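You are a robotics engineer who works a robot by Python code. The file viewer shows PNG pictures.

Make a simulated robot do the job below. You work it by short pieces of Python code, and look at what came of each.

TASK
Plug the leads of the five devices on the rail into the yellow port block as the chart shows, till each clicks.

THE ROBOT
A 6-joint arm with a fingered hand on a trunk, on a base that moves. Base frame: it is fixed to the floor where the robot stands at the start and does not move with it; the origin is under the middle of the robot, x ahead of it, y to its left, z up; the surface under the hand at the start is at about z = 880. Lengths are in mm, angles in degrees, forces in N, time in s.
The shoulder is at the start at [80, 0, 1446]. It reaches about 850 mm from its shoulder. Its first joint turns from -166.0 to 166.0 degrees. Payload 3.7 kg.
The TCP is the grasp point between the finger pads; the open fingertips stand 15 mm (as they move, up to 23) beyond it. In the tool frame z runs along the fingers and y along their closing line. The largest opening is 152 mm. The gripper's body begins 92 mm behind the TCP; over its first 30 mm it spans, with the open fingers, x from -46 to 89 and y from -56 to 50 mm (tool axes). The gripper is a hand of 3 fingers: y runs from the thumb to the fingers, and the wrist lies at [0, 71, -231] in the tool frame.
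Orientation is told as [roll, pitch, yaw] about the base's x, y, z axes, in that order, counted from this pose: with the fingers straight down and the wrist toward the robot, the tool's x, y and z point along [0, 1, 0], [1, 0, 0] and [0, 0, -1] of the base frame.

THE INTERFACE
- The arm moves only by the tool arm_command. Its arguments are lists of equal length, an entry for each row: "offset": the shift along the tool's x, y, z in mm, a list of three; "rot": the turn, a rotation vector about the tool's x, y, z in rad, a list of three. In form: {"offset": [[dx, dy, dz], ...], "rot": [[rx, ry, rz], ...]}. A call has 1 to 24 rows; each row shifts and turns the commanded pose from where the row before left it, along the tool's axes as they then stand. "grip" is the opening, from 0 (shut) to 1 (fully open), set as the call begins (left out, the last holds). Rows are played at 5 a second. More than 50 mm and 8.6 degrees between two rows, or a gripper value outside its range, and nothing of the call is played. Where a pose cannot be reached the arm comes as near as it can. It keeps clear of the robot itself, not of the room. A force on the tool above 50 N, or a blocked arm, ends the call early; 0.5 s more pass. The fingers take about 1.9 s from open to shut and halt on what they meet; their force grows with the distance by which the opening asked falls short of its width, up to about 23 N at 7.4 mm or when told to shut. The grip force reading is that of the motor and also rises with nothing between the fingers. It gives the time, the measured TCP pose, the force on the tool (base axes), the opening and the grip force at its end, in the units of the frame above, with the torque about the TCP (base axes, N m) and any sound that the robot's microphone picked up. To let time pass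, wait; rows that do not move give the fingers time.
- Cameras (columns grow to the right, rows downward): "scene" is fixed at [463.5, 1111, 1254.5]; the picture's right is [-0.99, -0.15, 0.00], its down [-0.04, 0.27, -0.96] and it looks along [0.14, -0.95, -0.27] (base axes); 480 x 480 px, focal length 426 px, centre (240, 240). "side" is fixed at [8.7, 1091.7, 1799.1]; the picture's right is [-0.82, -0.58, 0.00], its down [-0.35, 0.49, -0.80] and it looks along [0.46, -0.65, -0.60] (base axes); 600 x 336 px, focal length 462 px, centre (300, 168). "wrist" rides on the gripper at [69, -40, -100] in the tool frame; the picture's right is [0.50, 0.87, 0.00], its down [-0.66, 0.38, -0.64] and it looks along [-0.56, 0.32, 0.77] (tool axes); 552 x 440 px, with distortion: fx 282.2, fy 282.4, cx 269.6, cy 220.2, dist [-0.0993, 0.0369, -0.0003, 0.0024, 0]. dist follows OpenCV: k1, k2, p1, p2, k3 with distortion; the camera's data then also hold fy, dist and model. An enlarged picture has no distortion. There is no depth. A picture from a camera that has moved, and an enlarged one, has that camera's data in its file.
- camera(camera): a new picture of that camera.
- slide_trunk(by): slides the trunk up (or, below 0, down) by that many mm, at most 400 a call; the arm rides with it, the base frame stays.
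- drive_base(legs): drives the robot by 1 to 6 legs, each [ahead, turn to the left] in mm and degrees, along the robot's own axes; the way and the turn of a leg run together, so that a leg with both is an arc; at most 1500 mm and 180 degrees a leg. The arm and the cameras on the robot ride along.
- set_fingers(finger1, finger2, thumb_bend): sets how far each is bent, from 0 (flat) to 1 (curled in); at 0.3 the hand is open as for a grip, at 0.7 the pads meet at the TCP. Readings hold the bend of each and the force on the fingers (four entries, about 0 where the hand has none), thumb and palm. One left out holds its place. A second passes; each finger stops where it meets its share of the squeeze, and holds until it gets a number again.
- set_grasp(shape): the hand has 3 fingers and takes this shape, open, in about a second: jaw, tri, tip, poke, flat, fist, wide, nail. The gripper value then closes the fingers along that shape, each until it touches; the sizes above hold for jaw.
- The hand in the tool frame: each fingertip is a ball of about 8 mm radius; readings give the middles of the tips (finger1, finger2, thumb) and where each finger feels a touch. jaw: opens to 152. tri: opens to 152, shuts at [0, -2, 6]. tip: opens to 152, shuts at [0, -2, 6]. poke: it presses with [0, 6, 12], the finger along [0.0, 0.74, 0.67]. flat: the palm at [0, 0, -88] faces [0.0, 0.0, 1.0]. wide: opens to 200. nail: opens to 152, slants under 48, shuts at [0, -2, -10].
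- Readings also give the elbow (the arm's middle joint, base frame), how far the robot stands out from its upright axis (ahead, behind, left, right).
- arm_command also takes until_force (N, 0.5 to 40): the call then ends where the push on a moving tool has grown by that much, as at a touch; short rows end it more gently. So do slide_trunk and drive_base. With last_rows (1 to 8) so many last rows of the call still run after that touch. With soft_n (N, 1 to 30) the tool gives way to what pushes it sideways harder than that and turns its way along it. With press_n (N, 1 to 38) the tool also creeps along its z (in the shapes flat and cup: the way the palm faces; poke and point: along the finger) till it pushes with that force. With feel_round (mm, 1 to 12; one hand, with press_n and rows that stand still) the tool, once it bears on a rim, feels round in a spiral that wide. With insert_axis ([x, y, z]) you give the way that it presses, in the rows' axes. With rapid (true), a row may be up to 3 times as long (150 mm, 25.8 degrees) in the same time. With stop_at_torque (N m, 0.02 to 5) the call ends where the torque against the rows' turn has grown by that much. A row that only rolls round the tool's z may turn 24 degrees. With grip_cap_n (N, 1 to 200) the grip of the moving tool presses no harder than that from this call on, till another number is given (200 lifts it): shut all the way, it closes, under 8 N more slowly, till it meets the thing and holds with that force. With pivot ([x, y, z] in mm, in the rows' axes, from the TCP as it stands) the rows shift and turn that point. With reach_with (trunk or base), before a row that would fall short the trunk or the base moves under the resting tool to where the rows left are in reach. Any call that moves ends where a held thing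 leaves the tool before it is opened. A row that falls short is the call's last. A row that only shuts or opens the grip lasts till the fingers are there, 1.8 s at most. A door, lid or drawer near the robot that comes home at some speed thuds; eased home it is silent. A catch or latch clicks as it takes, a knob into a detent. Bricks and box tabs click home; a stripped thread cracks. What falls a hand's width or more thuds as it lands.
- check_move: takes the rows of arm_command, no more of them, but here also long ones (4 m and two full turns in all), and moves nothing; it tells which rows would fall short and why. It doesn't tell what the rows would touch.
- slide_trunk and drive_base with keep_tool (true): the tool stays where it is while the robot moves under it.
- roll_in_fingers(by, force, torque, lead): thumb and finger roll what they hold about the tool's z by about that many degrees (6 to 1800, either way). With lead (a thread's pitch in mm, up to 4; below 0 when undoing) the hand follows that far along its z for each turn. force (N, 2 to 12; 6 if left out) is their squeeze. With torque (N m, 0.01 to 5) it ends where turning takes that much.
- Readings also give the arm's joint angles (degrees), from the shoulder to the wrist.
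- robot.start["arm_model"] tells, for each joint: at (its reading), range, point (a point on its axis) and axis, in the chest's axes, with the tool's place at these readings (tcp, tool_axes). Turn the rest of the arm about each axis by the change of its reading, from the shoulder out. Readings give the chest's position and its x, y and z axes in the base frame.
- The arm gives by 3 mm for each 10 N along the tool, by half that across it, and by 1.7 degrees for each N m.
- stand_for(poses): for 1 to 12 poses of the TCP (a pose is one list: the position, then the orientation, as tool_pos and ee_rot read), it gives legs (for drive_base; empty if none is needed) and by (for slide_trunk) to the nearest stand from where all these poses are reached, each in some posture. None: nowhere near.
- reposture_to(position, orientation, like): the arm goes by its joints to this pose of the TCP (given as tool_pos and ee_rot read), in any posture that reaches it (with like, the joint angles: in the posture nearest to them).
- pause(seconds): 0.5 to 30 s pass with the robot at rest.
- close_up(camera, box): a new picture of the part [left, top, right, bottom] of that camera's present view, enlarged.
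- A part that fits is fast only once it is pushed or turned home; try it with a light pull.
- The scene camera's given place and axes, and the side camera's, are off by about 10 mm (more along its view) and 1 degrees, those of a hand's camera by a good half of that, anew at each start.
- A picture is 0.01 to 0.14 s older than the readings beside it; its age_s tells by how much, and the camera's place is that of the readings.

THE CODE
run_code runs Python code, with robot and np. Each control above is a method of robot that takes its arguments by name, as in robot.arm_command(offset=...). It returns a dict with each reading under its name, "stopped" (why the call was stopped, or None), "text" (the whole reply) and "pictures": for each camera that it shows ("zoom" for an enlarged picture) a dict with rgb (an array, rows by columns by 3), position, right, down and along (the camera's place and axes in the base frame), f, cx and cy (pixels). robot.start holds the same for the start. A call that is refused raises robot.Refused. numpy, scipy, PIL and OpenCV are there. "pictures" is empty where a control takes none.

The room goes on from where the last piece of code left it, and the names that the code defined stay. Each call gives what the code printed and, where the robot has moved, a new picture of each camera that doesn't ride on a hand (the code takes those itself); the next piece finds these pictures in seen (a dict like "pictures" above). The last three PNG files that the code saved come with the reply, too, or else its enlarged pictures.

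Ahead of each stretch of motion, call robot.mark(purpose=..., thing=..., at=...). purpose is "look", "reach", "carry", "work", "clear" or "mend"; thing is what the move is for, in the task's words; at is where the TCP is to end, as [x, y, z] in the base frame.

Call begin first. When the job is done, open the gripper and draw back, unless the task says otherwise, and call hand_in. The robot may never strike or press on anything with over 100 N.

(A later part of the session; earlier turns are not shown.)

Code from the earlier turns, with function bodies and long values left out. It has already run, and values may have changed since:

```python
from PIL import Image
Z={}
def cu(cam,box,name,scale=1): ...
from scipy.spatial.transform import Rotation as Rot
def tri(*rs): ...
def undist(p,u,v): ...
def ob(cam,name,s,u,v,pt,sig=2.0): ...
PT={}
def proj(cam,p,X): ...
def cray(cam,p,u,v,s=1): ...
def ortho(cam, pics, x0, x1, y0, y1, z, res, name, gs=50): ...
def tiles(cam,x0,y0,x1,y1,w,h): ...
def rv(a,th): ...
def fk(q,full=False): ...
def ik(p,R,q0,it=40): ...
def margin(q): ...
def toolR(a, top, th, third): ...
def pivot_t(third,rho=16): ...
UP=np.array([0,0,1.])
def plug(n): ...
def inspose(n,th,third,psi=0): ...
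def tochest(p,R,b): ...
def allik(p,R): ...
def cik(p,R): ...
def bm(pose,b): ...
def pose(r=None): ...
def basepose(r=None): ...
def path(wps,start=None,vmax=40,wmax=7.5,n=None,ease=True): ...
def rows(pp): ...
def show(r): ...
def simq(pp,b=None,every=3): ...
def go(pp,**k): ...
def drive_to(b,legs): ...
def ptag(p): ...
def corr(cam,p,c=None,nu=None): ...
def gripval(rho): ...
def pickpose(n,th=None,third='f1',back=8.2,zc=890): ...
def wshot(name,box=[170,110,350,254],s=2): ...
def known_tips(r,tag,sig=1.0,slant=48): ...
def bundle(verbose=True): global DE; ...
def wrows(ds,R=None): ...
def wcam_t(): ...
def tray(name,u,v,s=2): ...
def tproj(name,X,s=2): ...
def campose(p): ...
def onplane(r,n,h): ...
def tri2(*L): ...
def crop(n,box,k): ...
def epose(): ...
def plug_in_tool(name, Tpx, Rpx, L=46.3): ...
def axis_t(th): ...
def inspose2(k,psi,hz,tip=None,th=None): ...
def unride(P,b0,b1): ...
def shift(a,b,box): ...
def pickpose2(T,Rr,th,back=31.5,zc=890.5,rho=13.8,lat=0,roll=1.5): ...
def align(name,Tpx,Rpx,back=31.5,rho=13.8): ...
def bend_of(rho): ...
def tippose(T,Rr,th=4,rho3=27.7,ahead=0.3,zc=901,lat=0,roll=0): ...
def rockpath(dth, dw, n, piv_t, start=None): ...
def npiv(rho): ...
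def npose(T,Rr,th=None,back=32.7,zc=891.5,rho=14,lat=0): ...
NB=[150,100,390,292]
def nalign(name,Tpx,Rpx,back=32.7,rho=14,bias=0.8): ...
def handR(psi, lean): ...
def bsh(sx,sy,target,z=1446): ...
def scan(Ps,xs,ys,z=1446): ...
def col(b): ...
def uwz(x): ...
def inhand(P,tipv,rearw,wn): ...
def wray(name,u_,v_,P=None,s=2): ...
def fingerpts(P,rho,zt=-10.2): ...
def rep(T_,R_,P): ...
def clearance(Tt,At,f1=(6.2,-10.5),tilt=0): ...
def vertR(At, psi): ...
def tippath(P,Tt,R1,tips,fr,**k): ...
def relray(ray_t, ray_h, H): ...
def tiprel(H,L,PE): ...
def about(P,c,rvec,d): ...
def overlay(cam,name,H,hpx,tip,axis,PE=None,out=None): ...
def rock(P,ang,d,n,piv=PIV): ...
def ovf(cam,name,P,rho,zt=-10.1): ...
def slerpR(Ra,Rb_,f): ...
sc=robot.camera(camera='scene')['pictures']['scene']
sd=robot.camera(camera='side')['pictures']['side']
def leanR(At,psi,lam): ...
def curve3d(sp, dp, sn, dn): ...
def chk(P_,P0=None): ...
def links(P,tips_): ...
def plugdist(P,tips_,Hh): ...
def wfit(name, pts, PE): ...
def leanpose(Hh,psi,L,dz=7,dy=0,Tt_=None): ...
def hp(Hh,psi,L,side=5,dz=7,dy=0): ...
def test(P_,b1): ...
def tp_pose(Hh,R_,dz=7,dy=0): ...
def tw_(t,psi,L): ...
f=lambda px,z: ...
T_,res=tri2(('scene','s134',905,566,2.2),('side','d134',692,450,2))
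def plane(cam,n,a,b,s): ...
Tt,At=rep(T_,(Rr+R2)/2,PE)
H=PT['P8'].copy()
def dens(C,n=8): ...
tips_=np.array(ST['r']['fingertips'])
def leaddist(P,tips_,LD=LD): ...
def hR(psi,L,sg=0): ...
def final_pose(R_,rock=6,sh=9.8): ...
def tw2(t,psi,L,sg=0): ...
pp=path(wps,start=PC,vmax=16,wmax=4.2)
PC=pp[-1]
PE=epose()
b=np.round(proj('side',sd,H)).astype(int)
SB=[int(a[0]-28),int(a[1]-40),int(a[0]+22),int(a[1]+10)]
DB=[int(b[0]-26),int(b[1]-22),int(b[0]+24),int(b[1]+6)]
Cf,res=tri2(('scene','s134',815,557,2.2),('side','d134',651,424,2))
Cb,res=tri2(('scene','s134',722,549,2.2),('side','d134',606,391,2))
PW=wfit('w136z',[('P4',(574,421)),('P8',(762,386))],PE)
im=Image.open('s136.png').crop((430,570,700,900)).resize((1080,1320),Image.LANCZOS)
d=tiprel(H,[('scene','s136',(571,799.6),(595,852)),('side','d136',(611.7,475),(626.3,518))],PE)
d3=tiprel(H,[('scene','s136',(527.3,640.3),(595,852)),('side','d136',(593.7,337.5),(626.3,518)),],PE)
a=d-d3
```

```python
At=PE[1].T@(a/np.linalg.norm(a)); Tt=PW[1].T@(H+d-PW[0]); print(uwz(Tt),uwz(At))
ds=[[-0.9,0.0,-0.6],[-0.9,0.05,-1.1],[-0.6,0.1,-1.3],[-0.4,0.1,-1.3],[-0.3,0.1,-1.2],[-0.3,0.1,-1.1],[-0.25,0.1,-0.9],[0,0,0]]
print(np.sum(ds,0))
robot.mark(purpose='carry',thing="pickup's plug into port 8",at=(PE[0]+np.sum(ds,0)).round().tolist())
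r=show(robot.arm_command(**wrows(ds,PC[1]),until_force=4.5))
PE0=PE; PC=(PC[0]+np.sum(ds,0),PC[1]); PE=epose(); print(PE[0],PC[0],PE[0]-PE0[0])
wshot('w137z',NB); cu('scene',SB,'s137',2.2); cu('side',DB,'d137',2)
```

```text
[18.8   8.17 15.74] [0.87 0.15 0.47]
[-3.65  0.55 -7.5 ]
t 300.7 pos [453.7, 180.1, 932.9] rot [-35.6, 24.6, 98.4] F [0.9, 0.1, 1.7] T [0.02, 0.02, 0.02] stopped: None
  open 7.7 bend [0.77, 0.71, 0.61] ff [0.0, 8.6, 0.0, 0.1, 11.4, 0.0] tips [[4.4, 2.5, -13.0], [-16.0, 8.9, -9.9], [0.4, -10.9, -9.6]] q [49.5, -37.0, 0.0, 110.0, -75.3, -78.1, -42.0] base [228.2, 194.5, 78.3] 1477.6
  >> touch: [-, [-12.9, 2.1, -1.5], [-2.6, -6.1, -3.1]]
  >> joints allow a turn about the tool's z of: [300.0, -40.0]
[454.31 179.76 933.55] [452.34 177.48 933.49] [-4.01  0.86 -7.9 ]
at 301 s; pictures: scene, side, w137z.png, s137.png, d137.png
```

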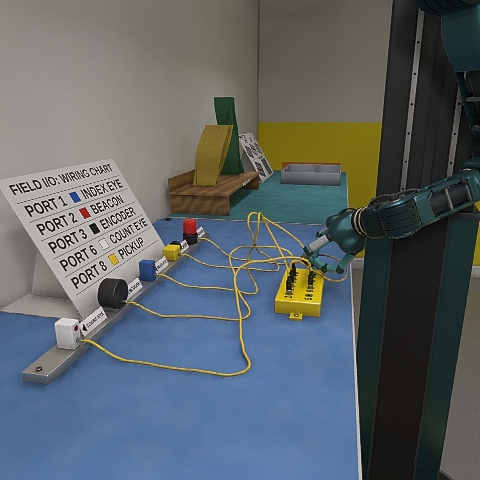

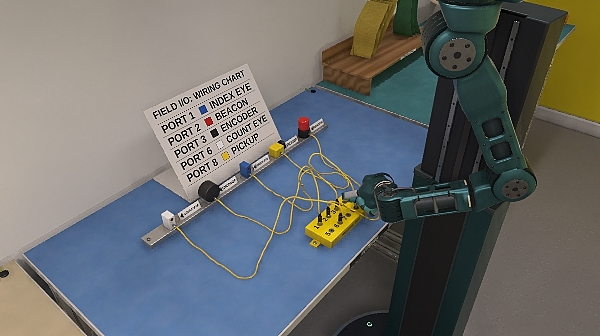

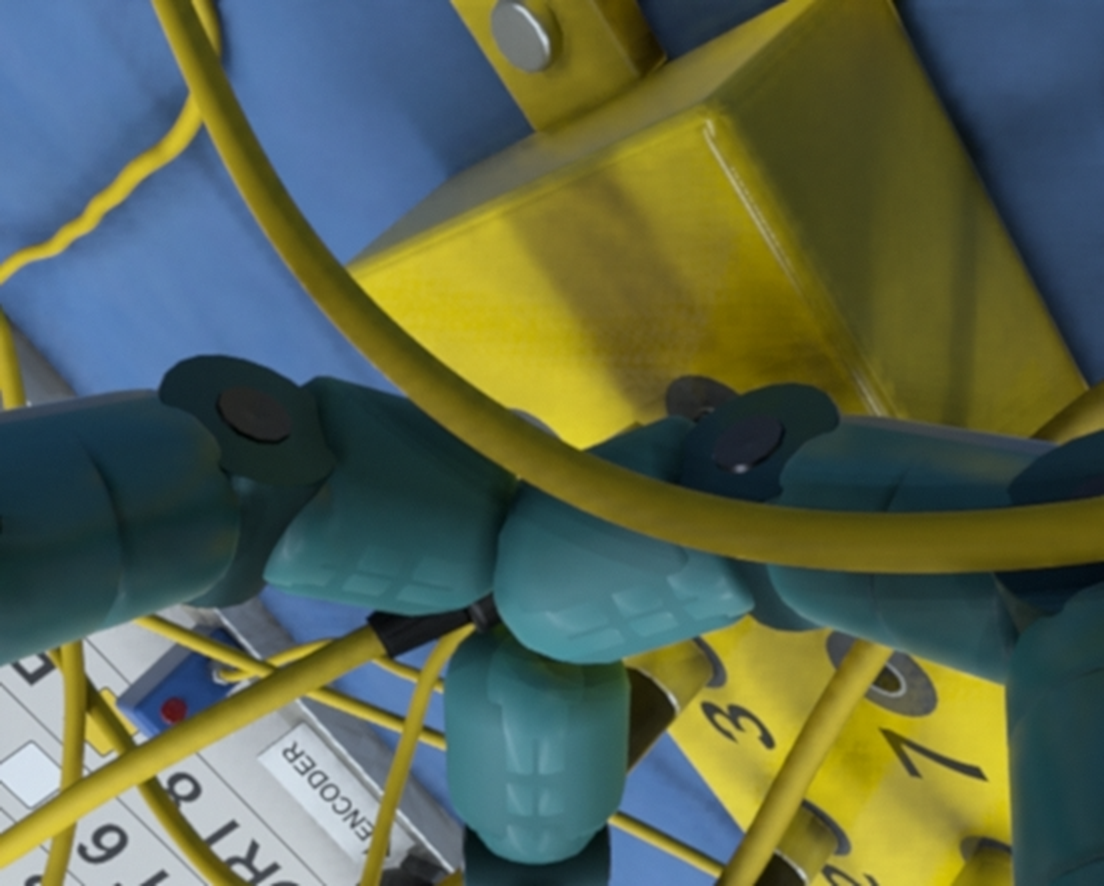

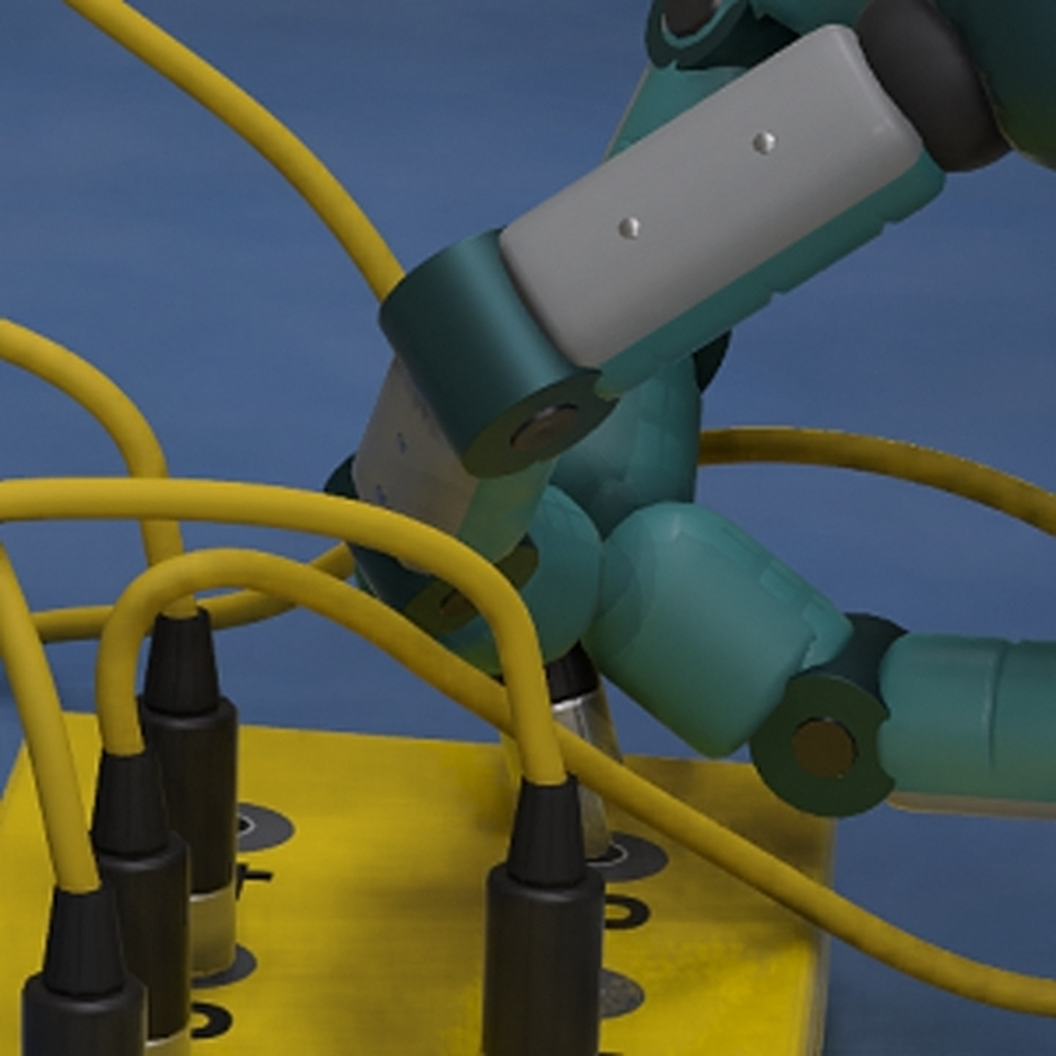

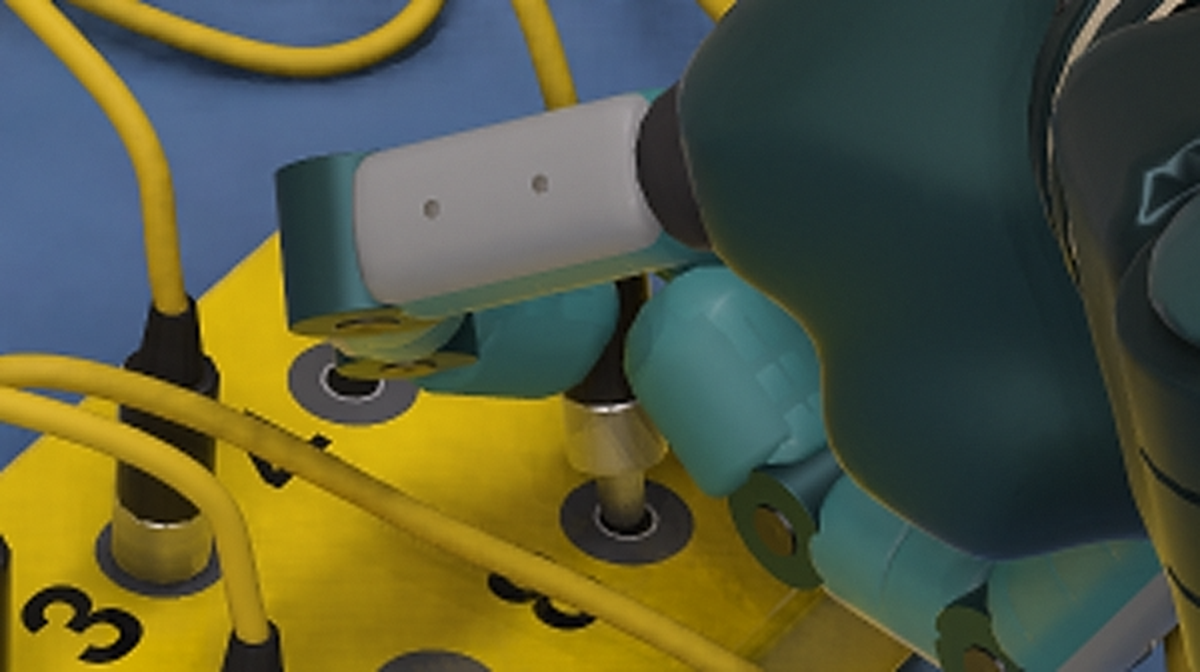

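```python
P=PC; cT=np.array([-7.7,-2.3,-2.6]); c=P[0]+P[1]@cT
rvec=np.degrees(Rot.from_matrix(hR(-14.5,36,1.5)@P[1].T).as_rotvec()); print(rvec)
hd=np.array([-0.89,0.46,0])
steps=[(0,0.9,-0.7),(0.4,1.9,-1.5),(1.2,3.2,-2.0),(2.3,4.8,-2.2),(3.5,6.5,-2.4),(4.7,8.1,-2.5),(5.6,9.3,-2.7),(6,9.9,-2.9),(6,9.9,-2.9)]
pp=[P]+[about(P,c,rvec*a_/6,hd*dx+UP*dz) for a_,dx,dz in steps]
t=robot.check_move(**rows(pp))['text']; print(t[:150]); simq(pp,every=2)
print(leaddist(pp[-1],tips_),plugdist(pp[-1],tips_,PT['P3']))
if t.startswith('every'):
    robot.mark(purpose='work',thing="pickup's plug into port 8",at=pp[-1][0].round().tolist())
    r=go(pp,until_force=7)
    PC=pp[-1]; PE=epose(); print(PE[0],PC[0])
    wshot('w138z',NB); cu('scene',SB,'s138',2.2); cu('side',DB,'d138',2)
```

```text
[4.93 4.88 0.66]
every row is in reach
fingertips at the last pose, as now bent (base frame): [[434.0, 187.0, 938.0], [451.0, 200.0, 943.0], [442.0, 176.0, 941.0]]
    0 [452.34 177.48 933.49] 28 [ 52 -38 111 -76 -76 -42]
    2 [450.61 178.39 932.01] 28 [ 51 -38 111 -75 -76 -42]
    4 [447.84 179.9  931.4 ] 27 [ 54 -39 112 -73 -73 -45]
    6 [444.68 181.63 931.24] 27 [ 59 -39 114 -71 -68 -49]
    8 [442.96 182.57 930.92] 27 [ 62 -39 116 -69 -66 -52]
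    9 [442.96 182.57 930.92] 27 [ 62 -39 116 -69 -66 -52]
{'f1': (-1, 2), 'f2': (7, 13), 'th': (-2, 6)} {'f1': np.float64(56.2), 'f2': np.float64(22.4), 'th': np.float64(57.1)}
t 302.6 pos [445.5, 184.5, 932.0] rot [-31.7, 19.0, 100.2] F [0.0, 0.0, 3.0] T [-0.05, -0.03, 0.0] stopped: None
  open 7.7 bend [0.77, 0.71, 0.61] ff [0.0, 8.5, 0.0, 0.0, 12.2, 0.0] tips [[4.4, 2.5, -13.0], [-14.7, 9.0, -10.5], [-0.4, -10.3, -10.0]] q [58.0, -38.5, 0.0, 115.0, -69.0, -70.0, -50.8] base [228.2, 194.5, 78.3] 1478.0
  >> touch: [-, [-11.8, 2.1, -2.5], [-2.9, -5.9, -4.6]]
  >> joints allow a turn about the tool's z of: [310.0, -30.0]
[445.66 184.36 932.94] [442.96 182.57 930.92]
at 303 s; pictures: scene, side, w138z.png, s138.png, d138.png
```

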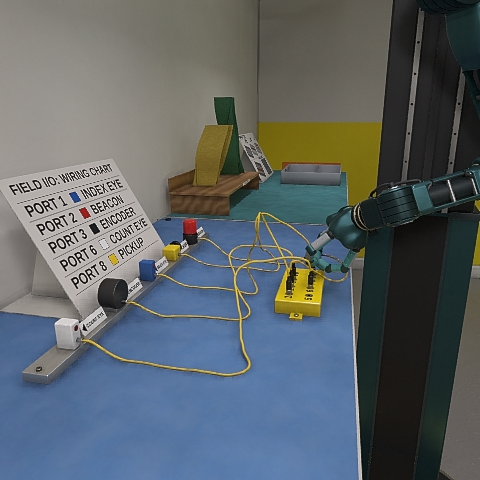

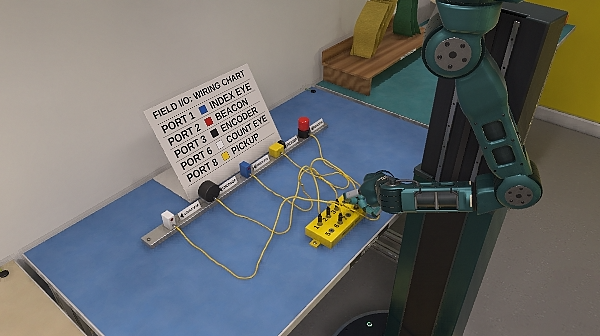

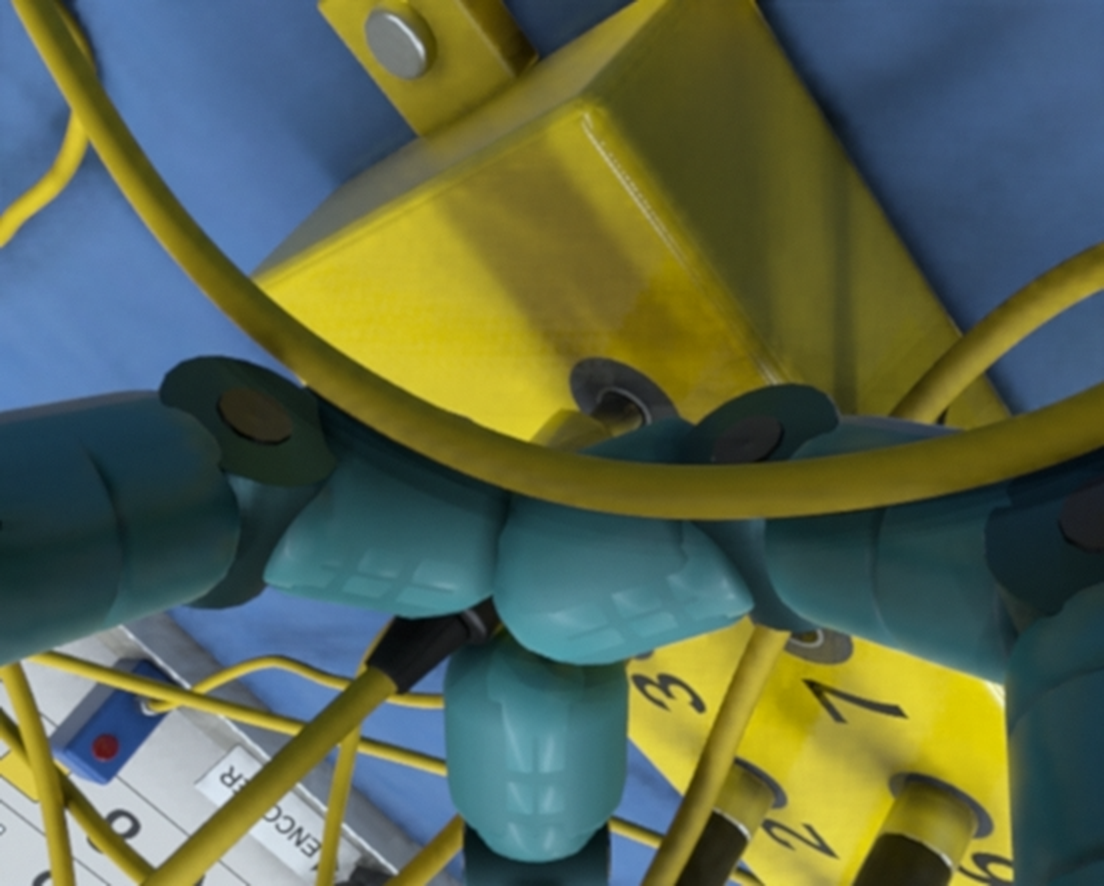

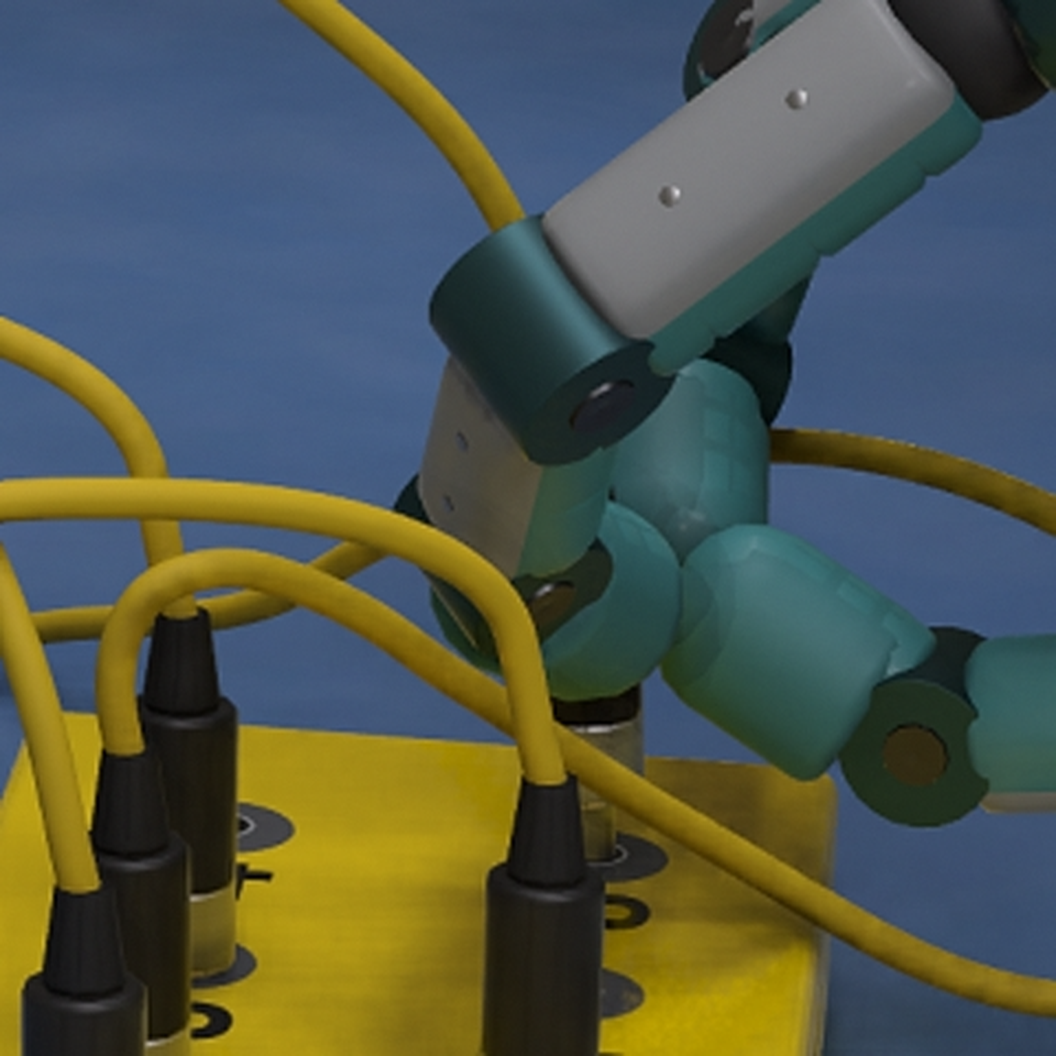

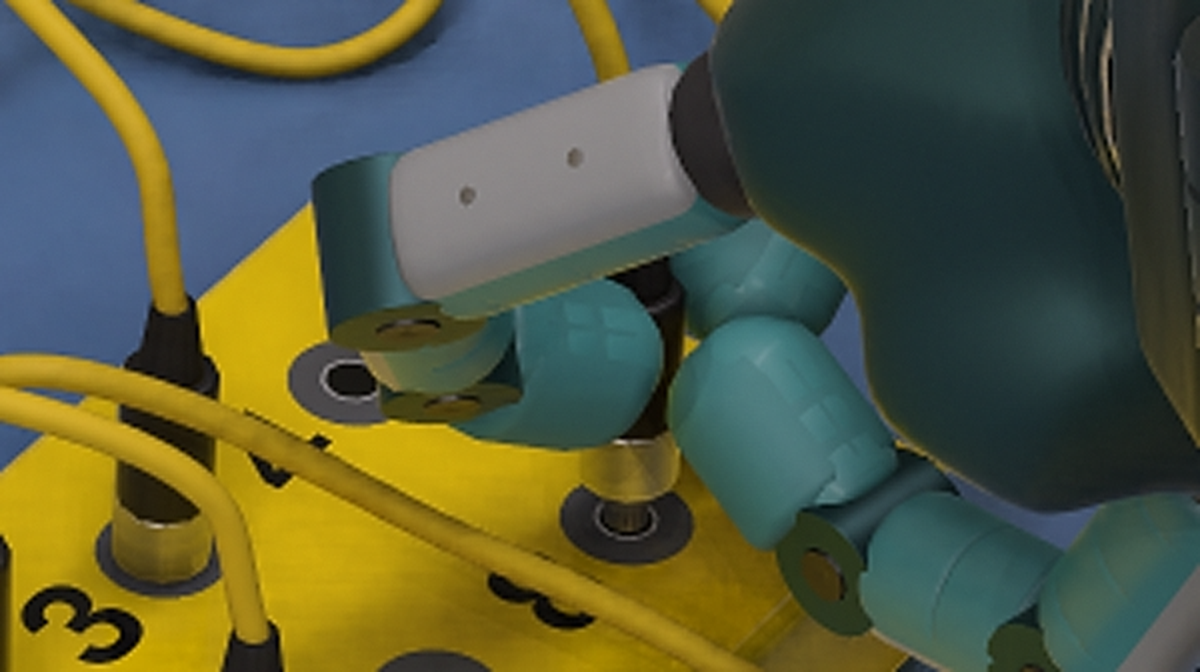

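```python
def crop(n,s,box,k=3):
    im=Image.fromarray(np.asarray(Z[n]['rgb']).astype(np.uint8)); im=im.resize((int(im.width*s),int(im.height*s)),Image.LANCZOS).crop(box)
    return im.resize((im.width*k,im.height*k),Image.LANCZOS)
ims=[crop(n,2,(545,390,705,580),2) for n in ('d121','d124','d126','d138')]
W=Image.new('RGB',(sum(i.width for i in ims),ims[0].height))
x=0
for i in ims: W.paste(i,(x,0)); x+=i.width
W.save('c1.png')
ims=[crop(n,2.2,(520,670,690,900),2) for n in ('s121','s124','s126','s138')]
W=Image.new('RGB',(sum(i.width for i in ims),ims[0].height))
x=0
for i in ims: W.paste(i,(x,0)); x+=i.width
W.save('c2.png')
```

```text
at 303 s; pictures: c1.png, c2.png
```

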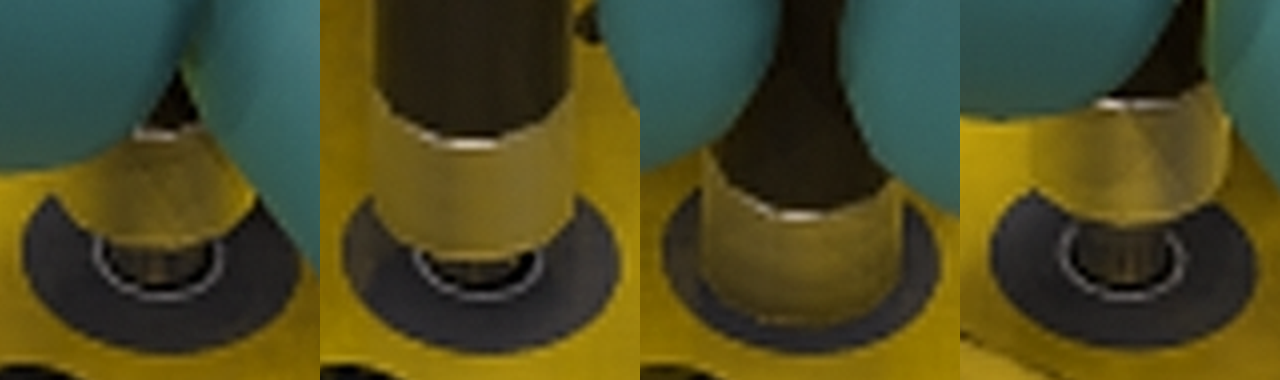

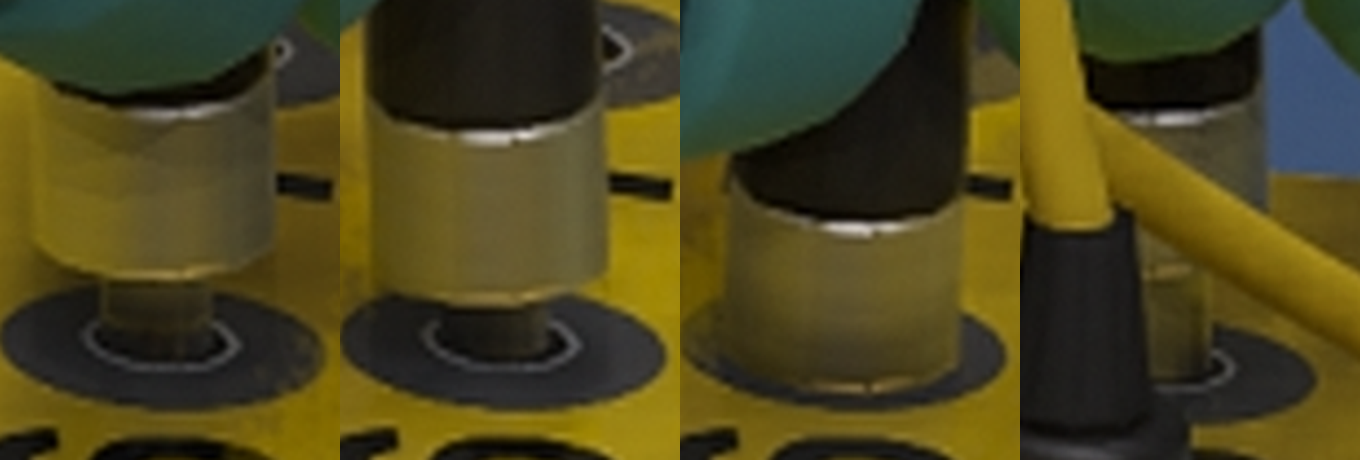

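```python
PW=wfit('w138z',[('P8',(623,408)),('P7',(812,634))],PE)
o,dd=relray(wray('w138z',384,677,PE),wray('w138z',623,408,PE),H)
ss=np.linspace(60,200,1401); X=o+ss[:,None]*dd; e=np.abs(np.linalg.norm(X-(H+[0,0,-1.7]),axis=1)-47)
for i in np.where((e[1:-1]<e[:-2])&(e[1:-1]<=e[2:]))[0]+1: print((X[i]-H).round(1),e[i])
print('closest',(X[e.argmin()]-H).round(1), dd)
for hh in (0,7.7,16.6,35,45.3):
    print(hh,(proj('scene',Z['s138'],H+UP*hh)-proj('scene',Z['s138'],H))*2.2+[595,852],(proj('side',Z['d138'],H+UP*hh)-proj('side',Z['d138'],H))*2+[626.3,518],tproj('w138z',(H+UP*hh-PW[0])@PW[1]))
crop('d138',2,(540,220,760,580),4).save('c1.png'); crop('w138z',2,(340,340,700,720),3).save('c2.png'); crop('s138',2.2,(520,650,700,900),5).save('c3.png')
```

```text
shift [ 6.28  2.48 -5.38] res [ 3.4 -2.7 -3.8  3. ]
[ 0.3 -3.3 45.2] 0.014155799025196814
[26.7  6.2 36.5] 0.000962012113618016
closest [26.7  6.2 36.5] [ 0.9   0.32 -0.3 ]
0 [595. 852.] [626.3 518. ] [626.43 405.31]
7.7 [598.1  784.44] [631.18 469.83] [591.76 451.67]
16.6 [601.71 705.97] [636.86 413.73] [549.52 508.15]
35 [609.22 542.43] [648.75 296.29] [453.96 635.92]
45.3 [613.47 450.11] [655.49 229.68] [394.98 714.79]
at 303 s; pictures: c1.png, c2.png, c3.png
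```

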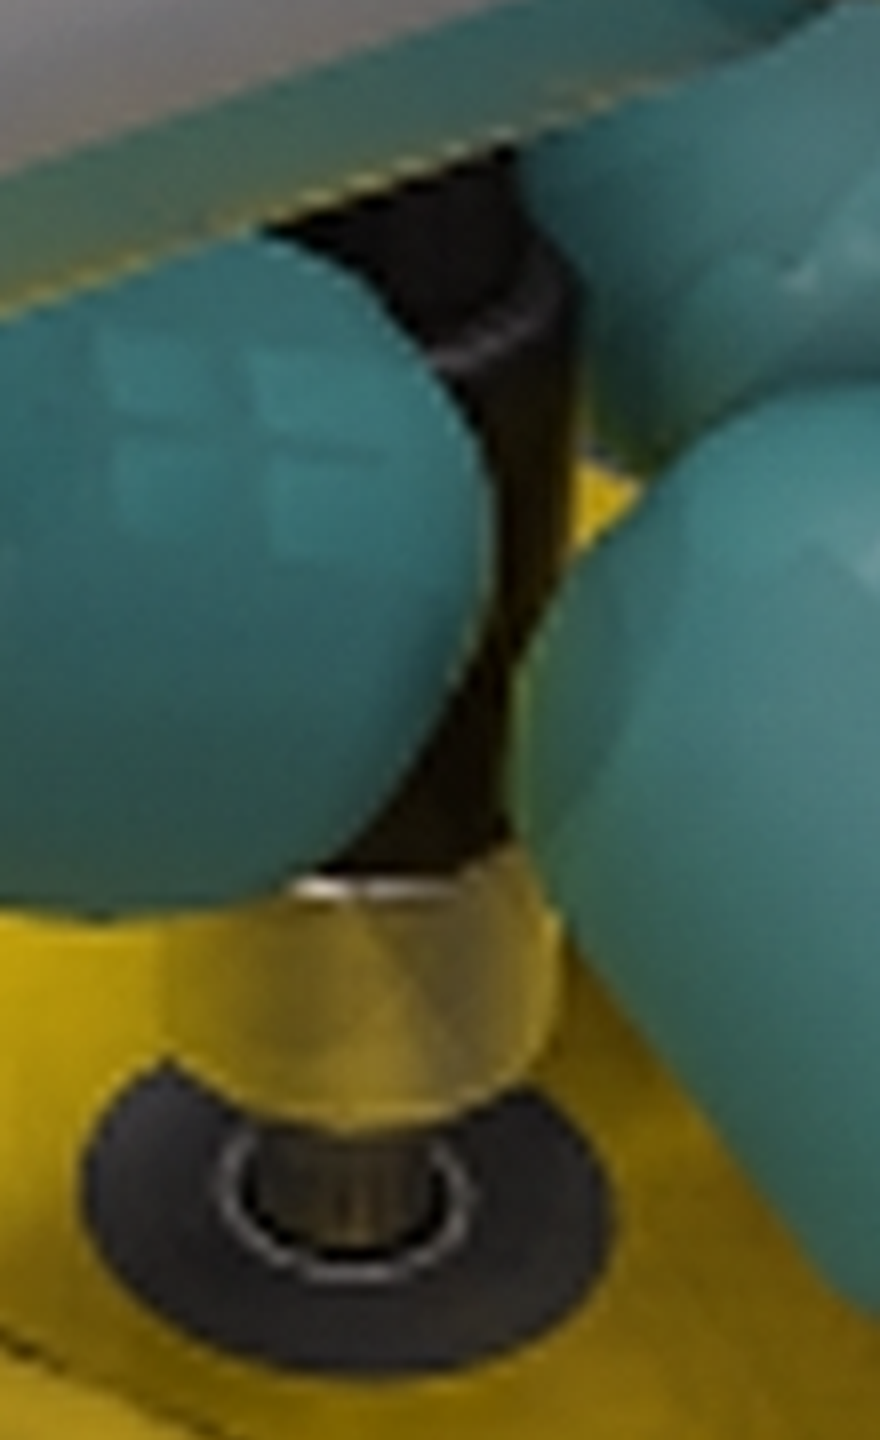

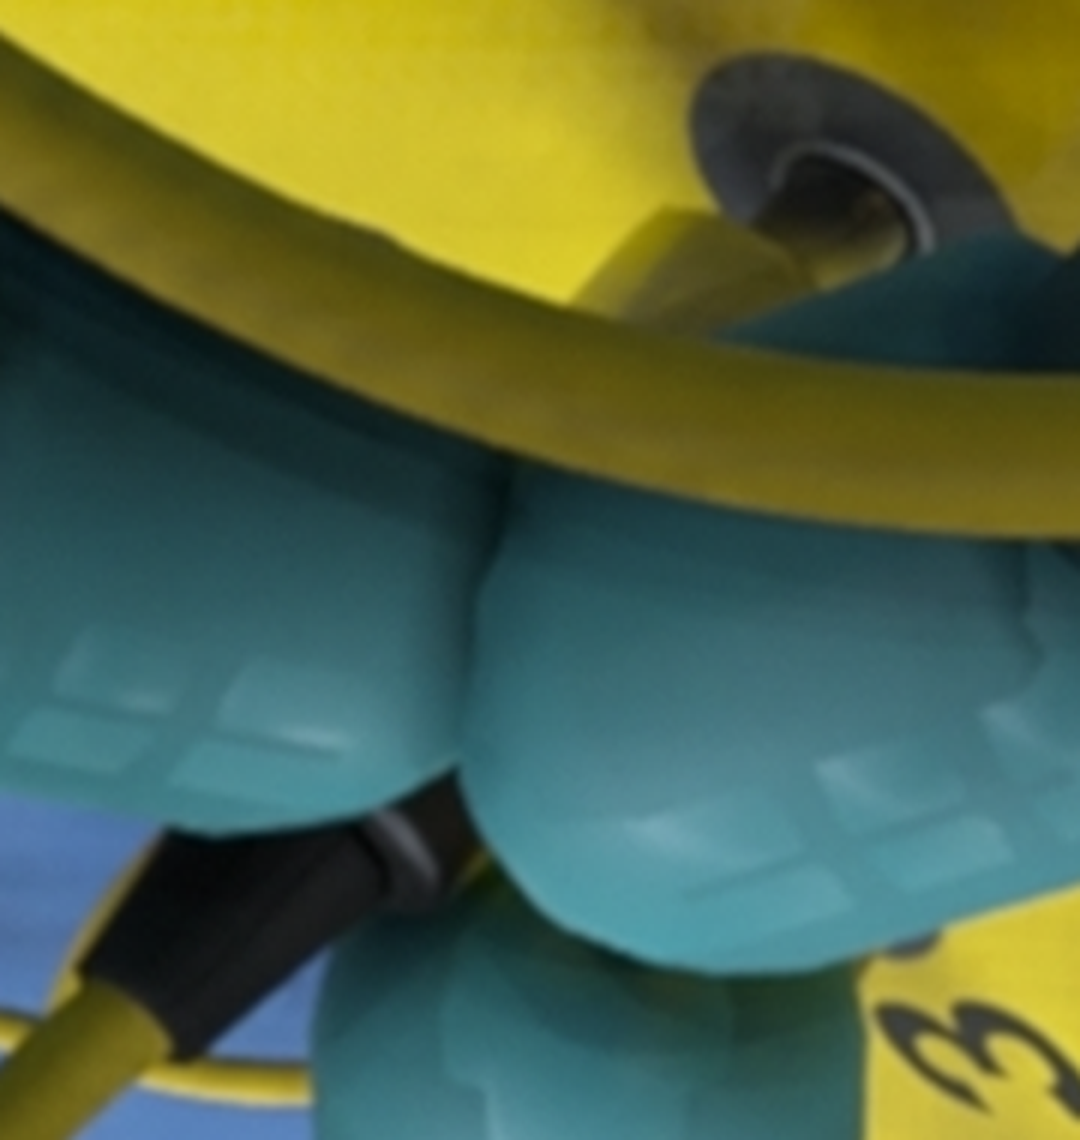

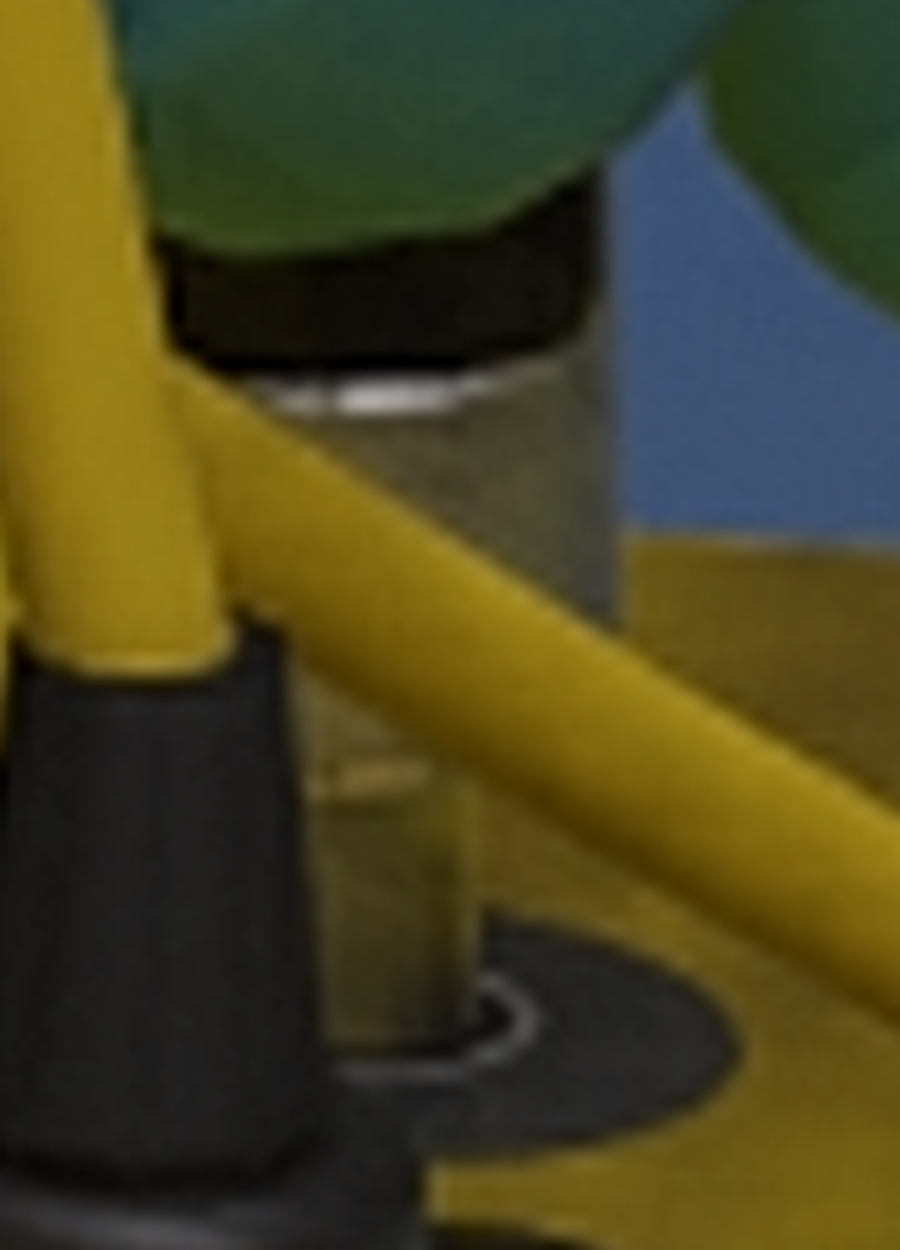

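```python
ds=[[-0.6,0.4,-0.15],[-0.9,0.6,-0.3],[-0.9,0.6,-0.4],[-0.7,0.45,-0.5],[-0.1,0.05,-0.6],[0,0,-0.6],[0,0,-0.3],[0,0,0]]
print(np.sum(ds,0))
r=show(robot.arm_command(**wrows(ds,PC[1]),until_force=5))
PE0=PE; PC=(PC[0]+np.sum(ds,0),PC[1]); PE=epose(); print(PE[0],PC[0],PE[0]-PE0[0])
wshot('w139z',NB); cu('scene',SB,'s139',2.2); cu('side',DB,'d139',2)
```

```text
[-3.2   2.1  -2.85]
t 304.9 pos [443.7, 186.9, 928.6] rot [-31.1, 18.9, 100.4] F [-0.6, 0.5, 0.4] T [-0.03, 0.01, -0.01] stopped: stopped in row 8: the held thing left the tool; the commanded pose is now the measured one
  open 0.0 bend [0.75, 0.74, 0.63] ff [0.1, 0.0, 0.1, 0.0, 0.0, 0.1] tips [[6.3, 3.0, -8.8], [-9.5, 5.7, -10.0], [0.6, -8.0, -8.3]] q [55.7, -38.5, 0.0, 114.5, -68.7, -72.1, -49.8] base [228.2, 194.5, 78.3] 1478.0
  >> joints allow a turn about the tool's z of: [300.0, -30.0]
  >> stopped in row 8: the held thing left the tool; the commanded pose is now the measured one
[443.4  186.78 928.94] [439.76 184.67 928.07] [-2.25  2.43 -4.  ]
at 305 s; pictures: scene, side, w139z.png, s139.png, d139.png
```

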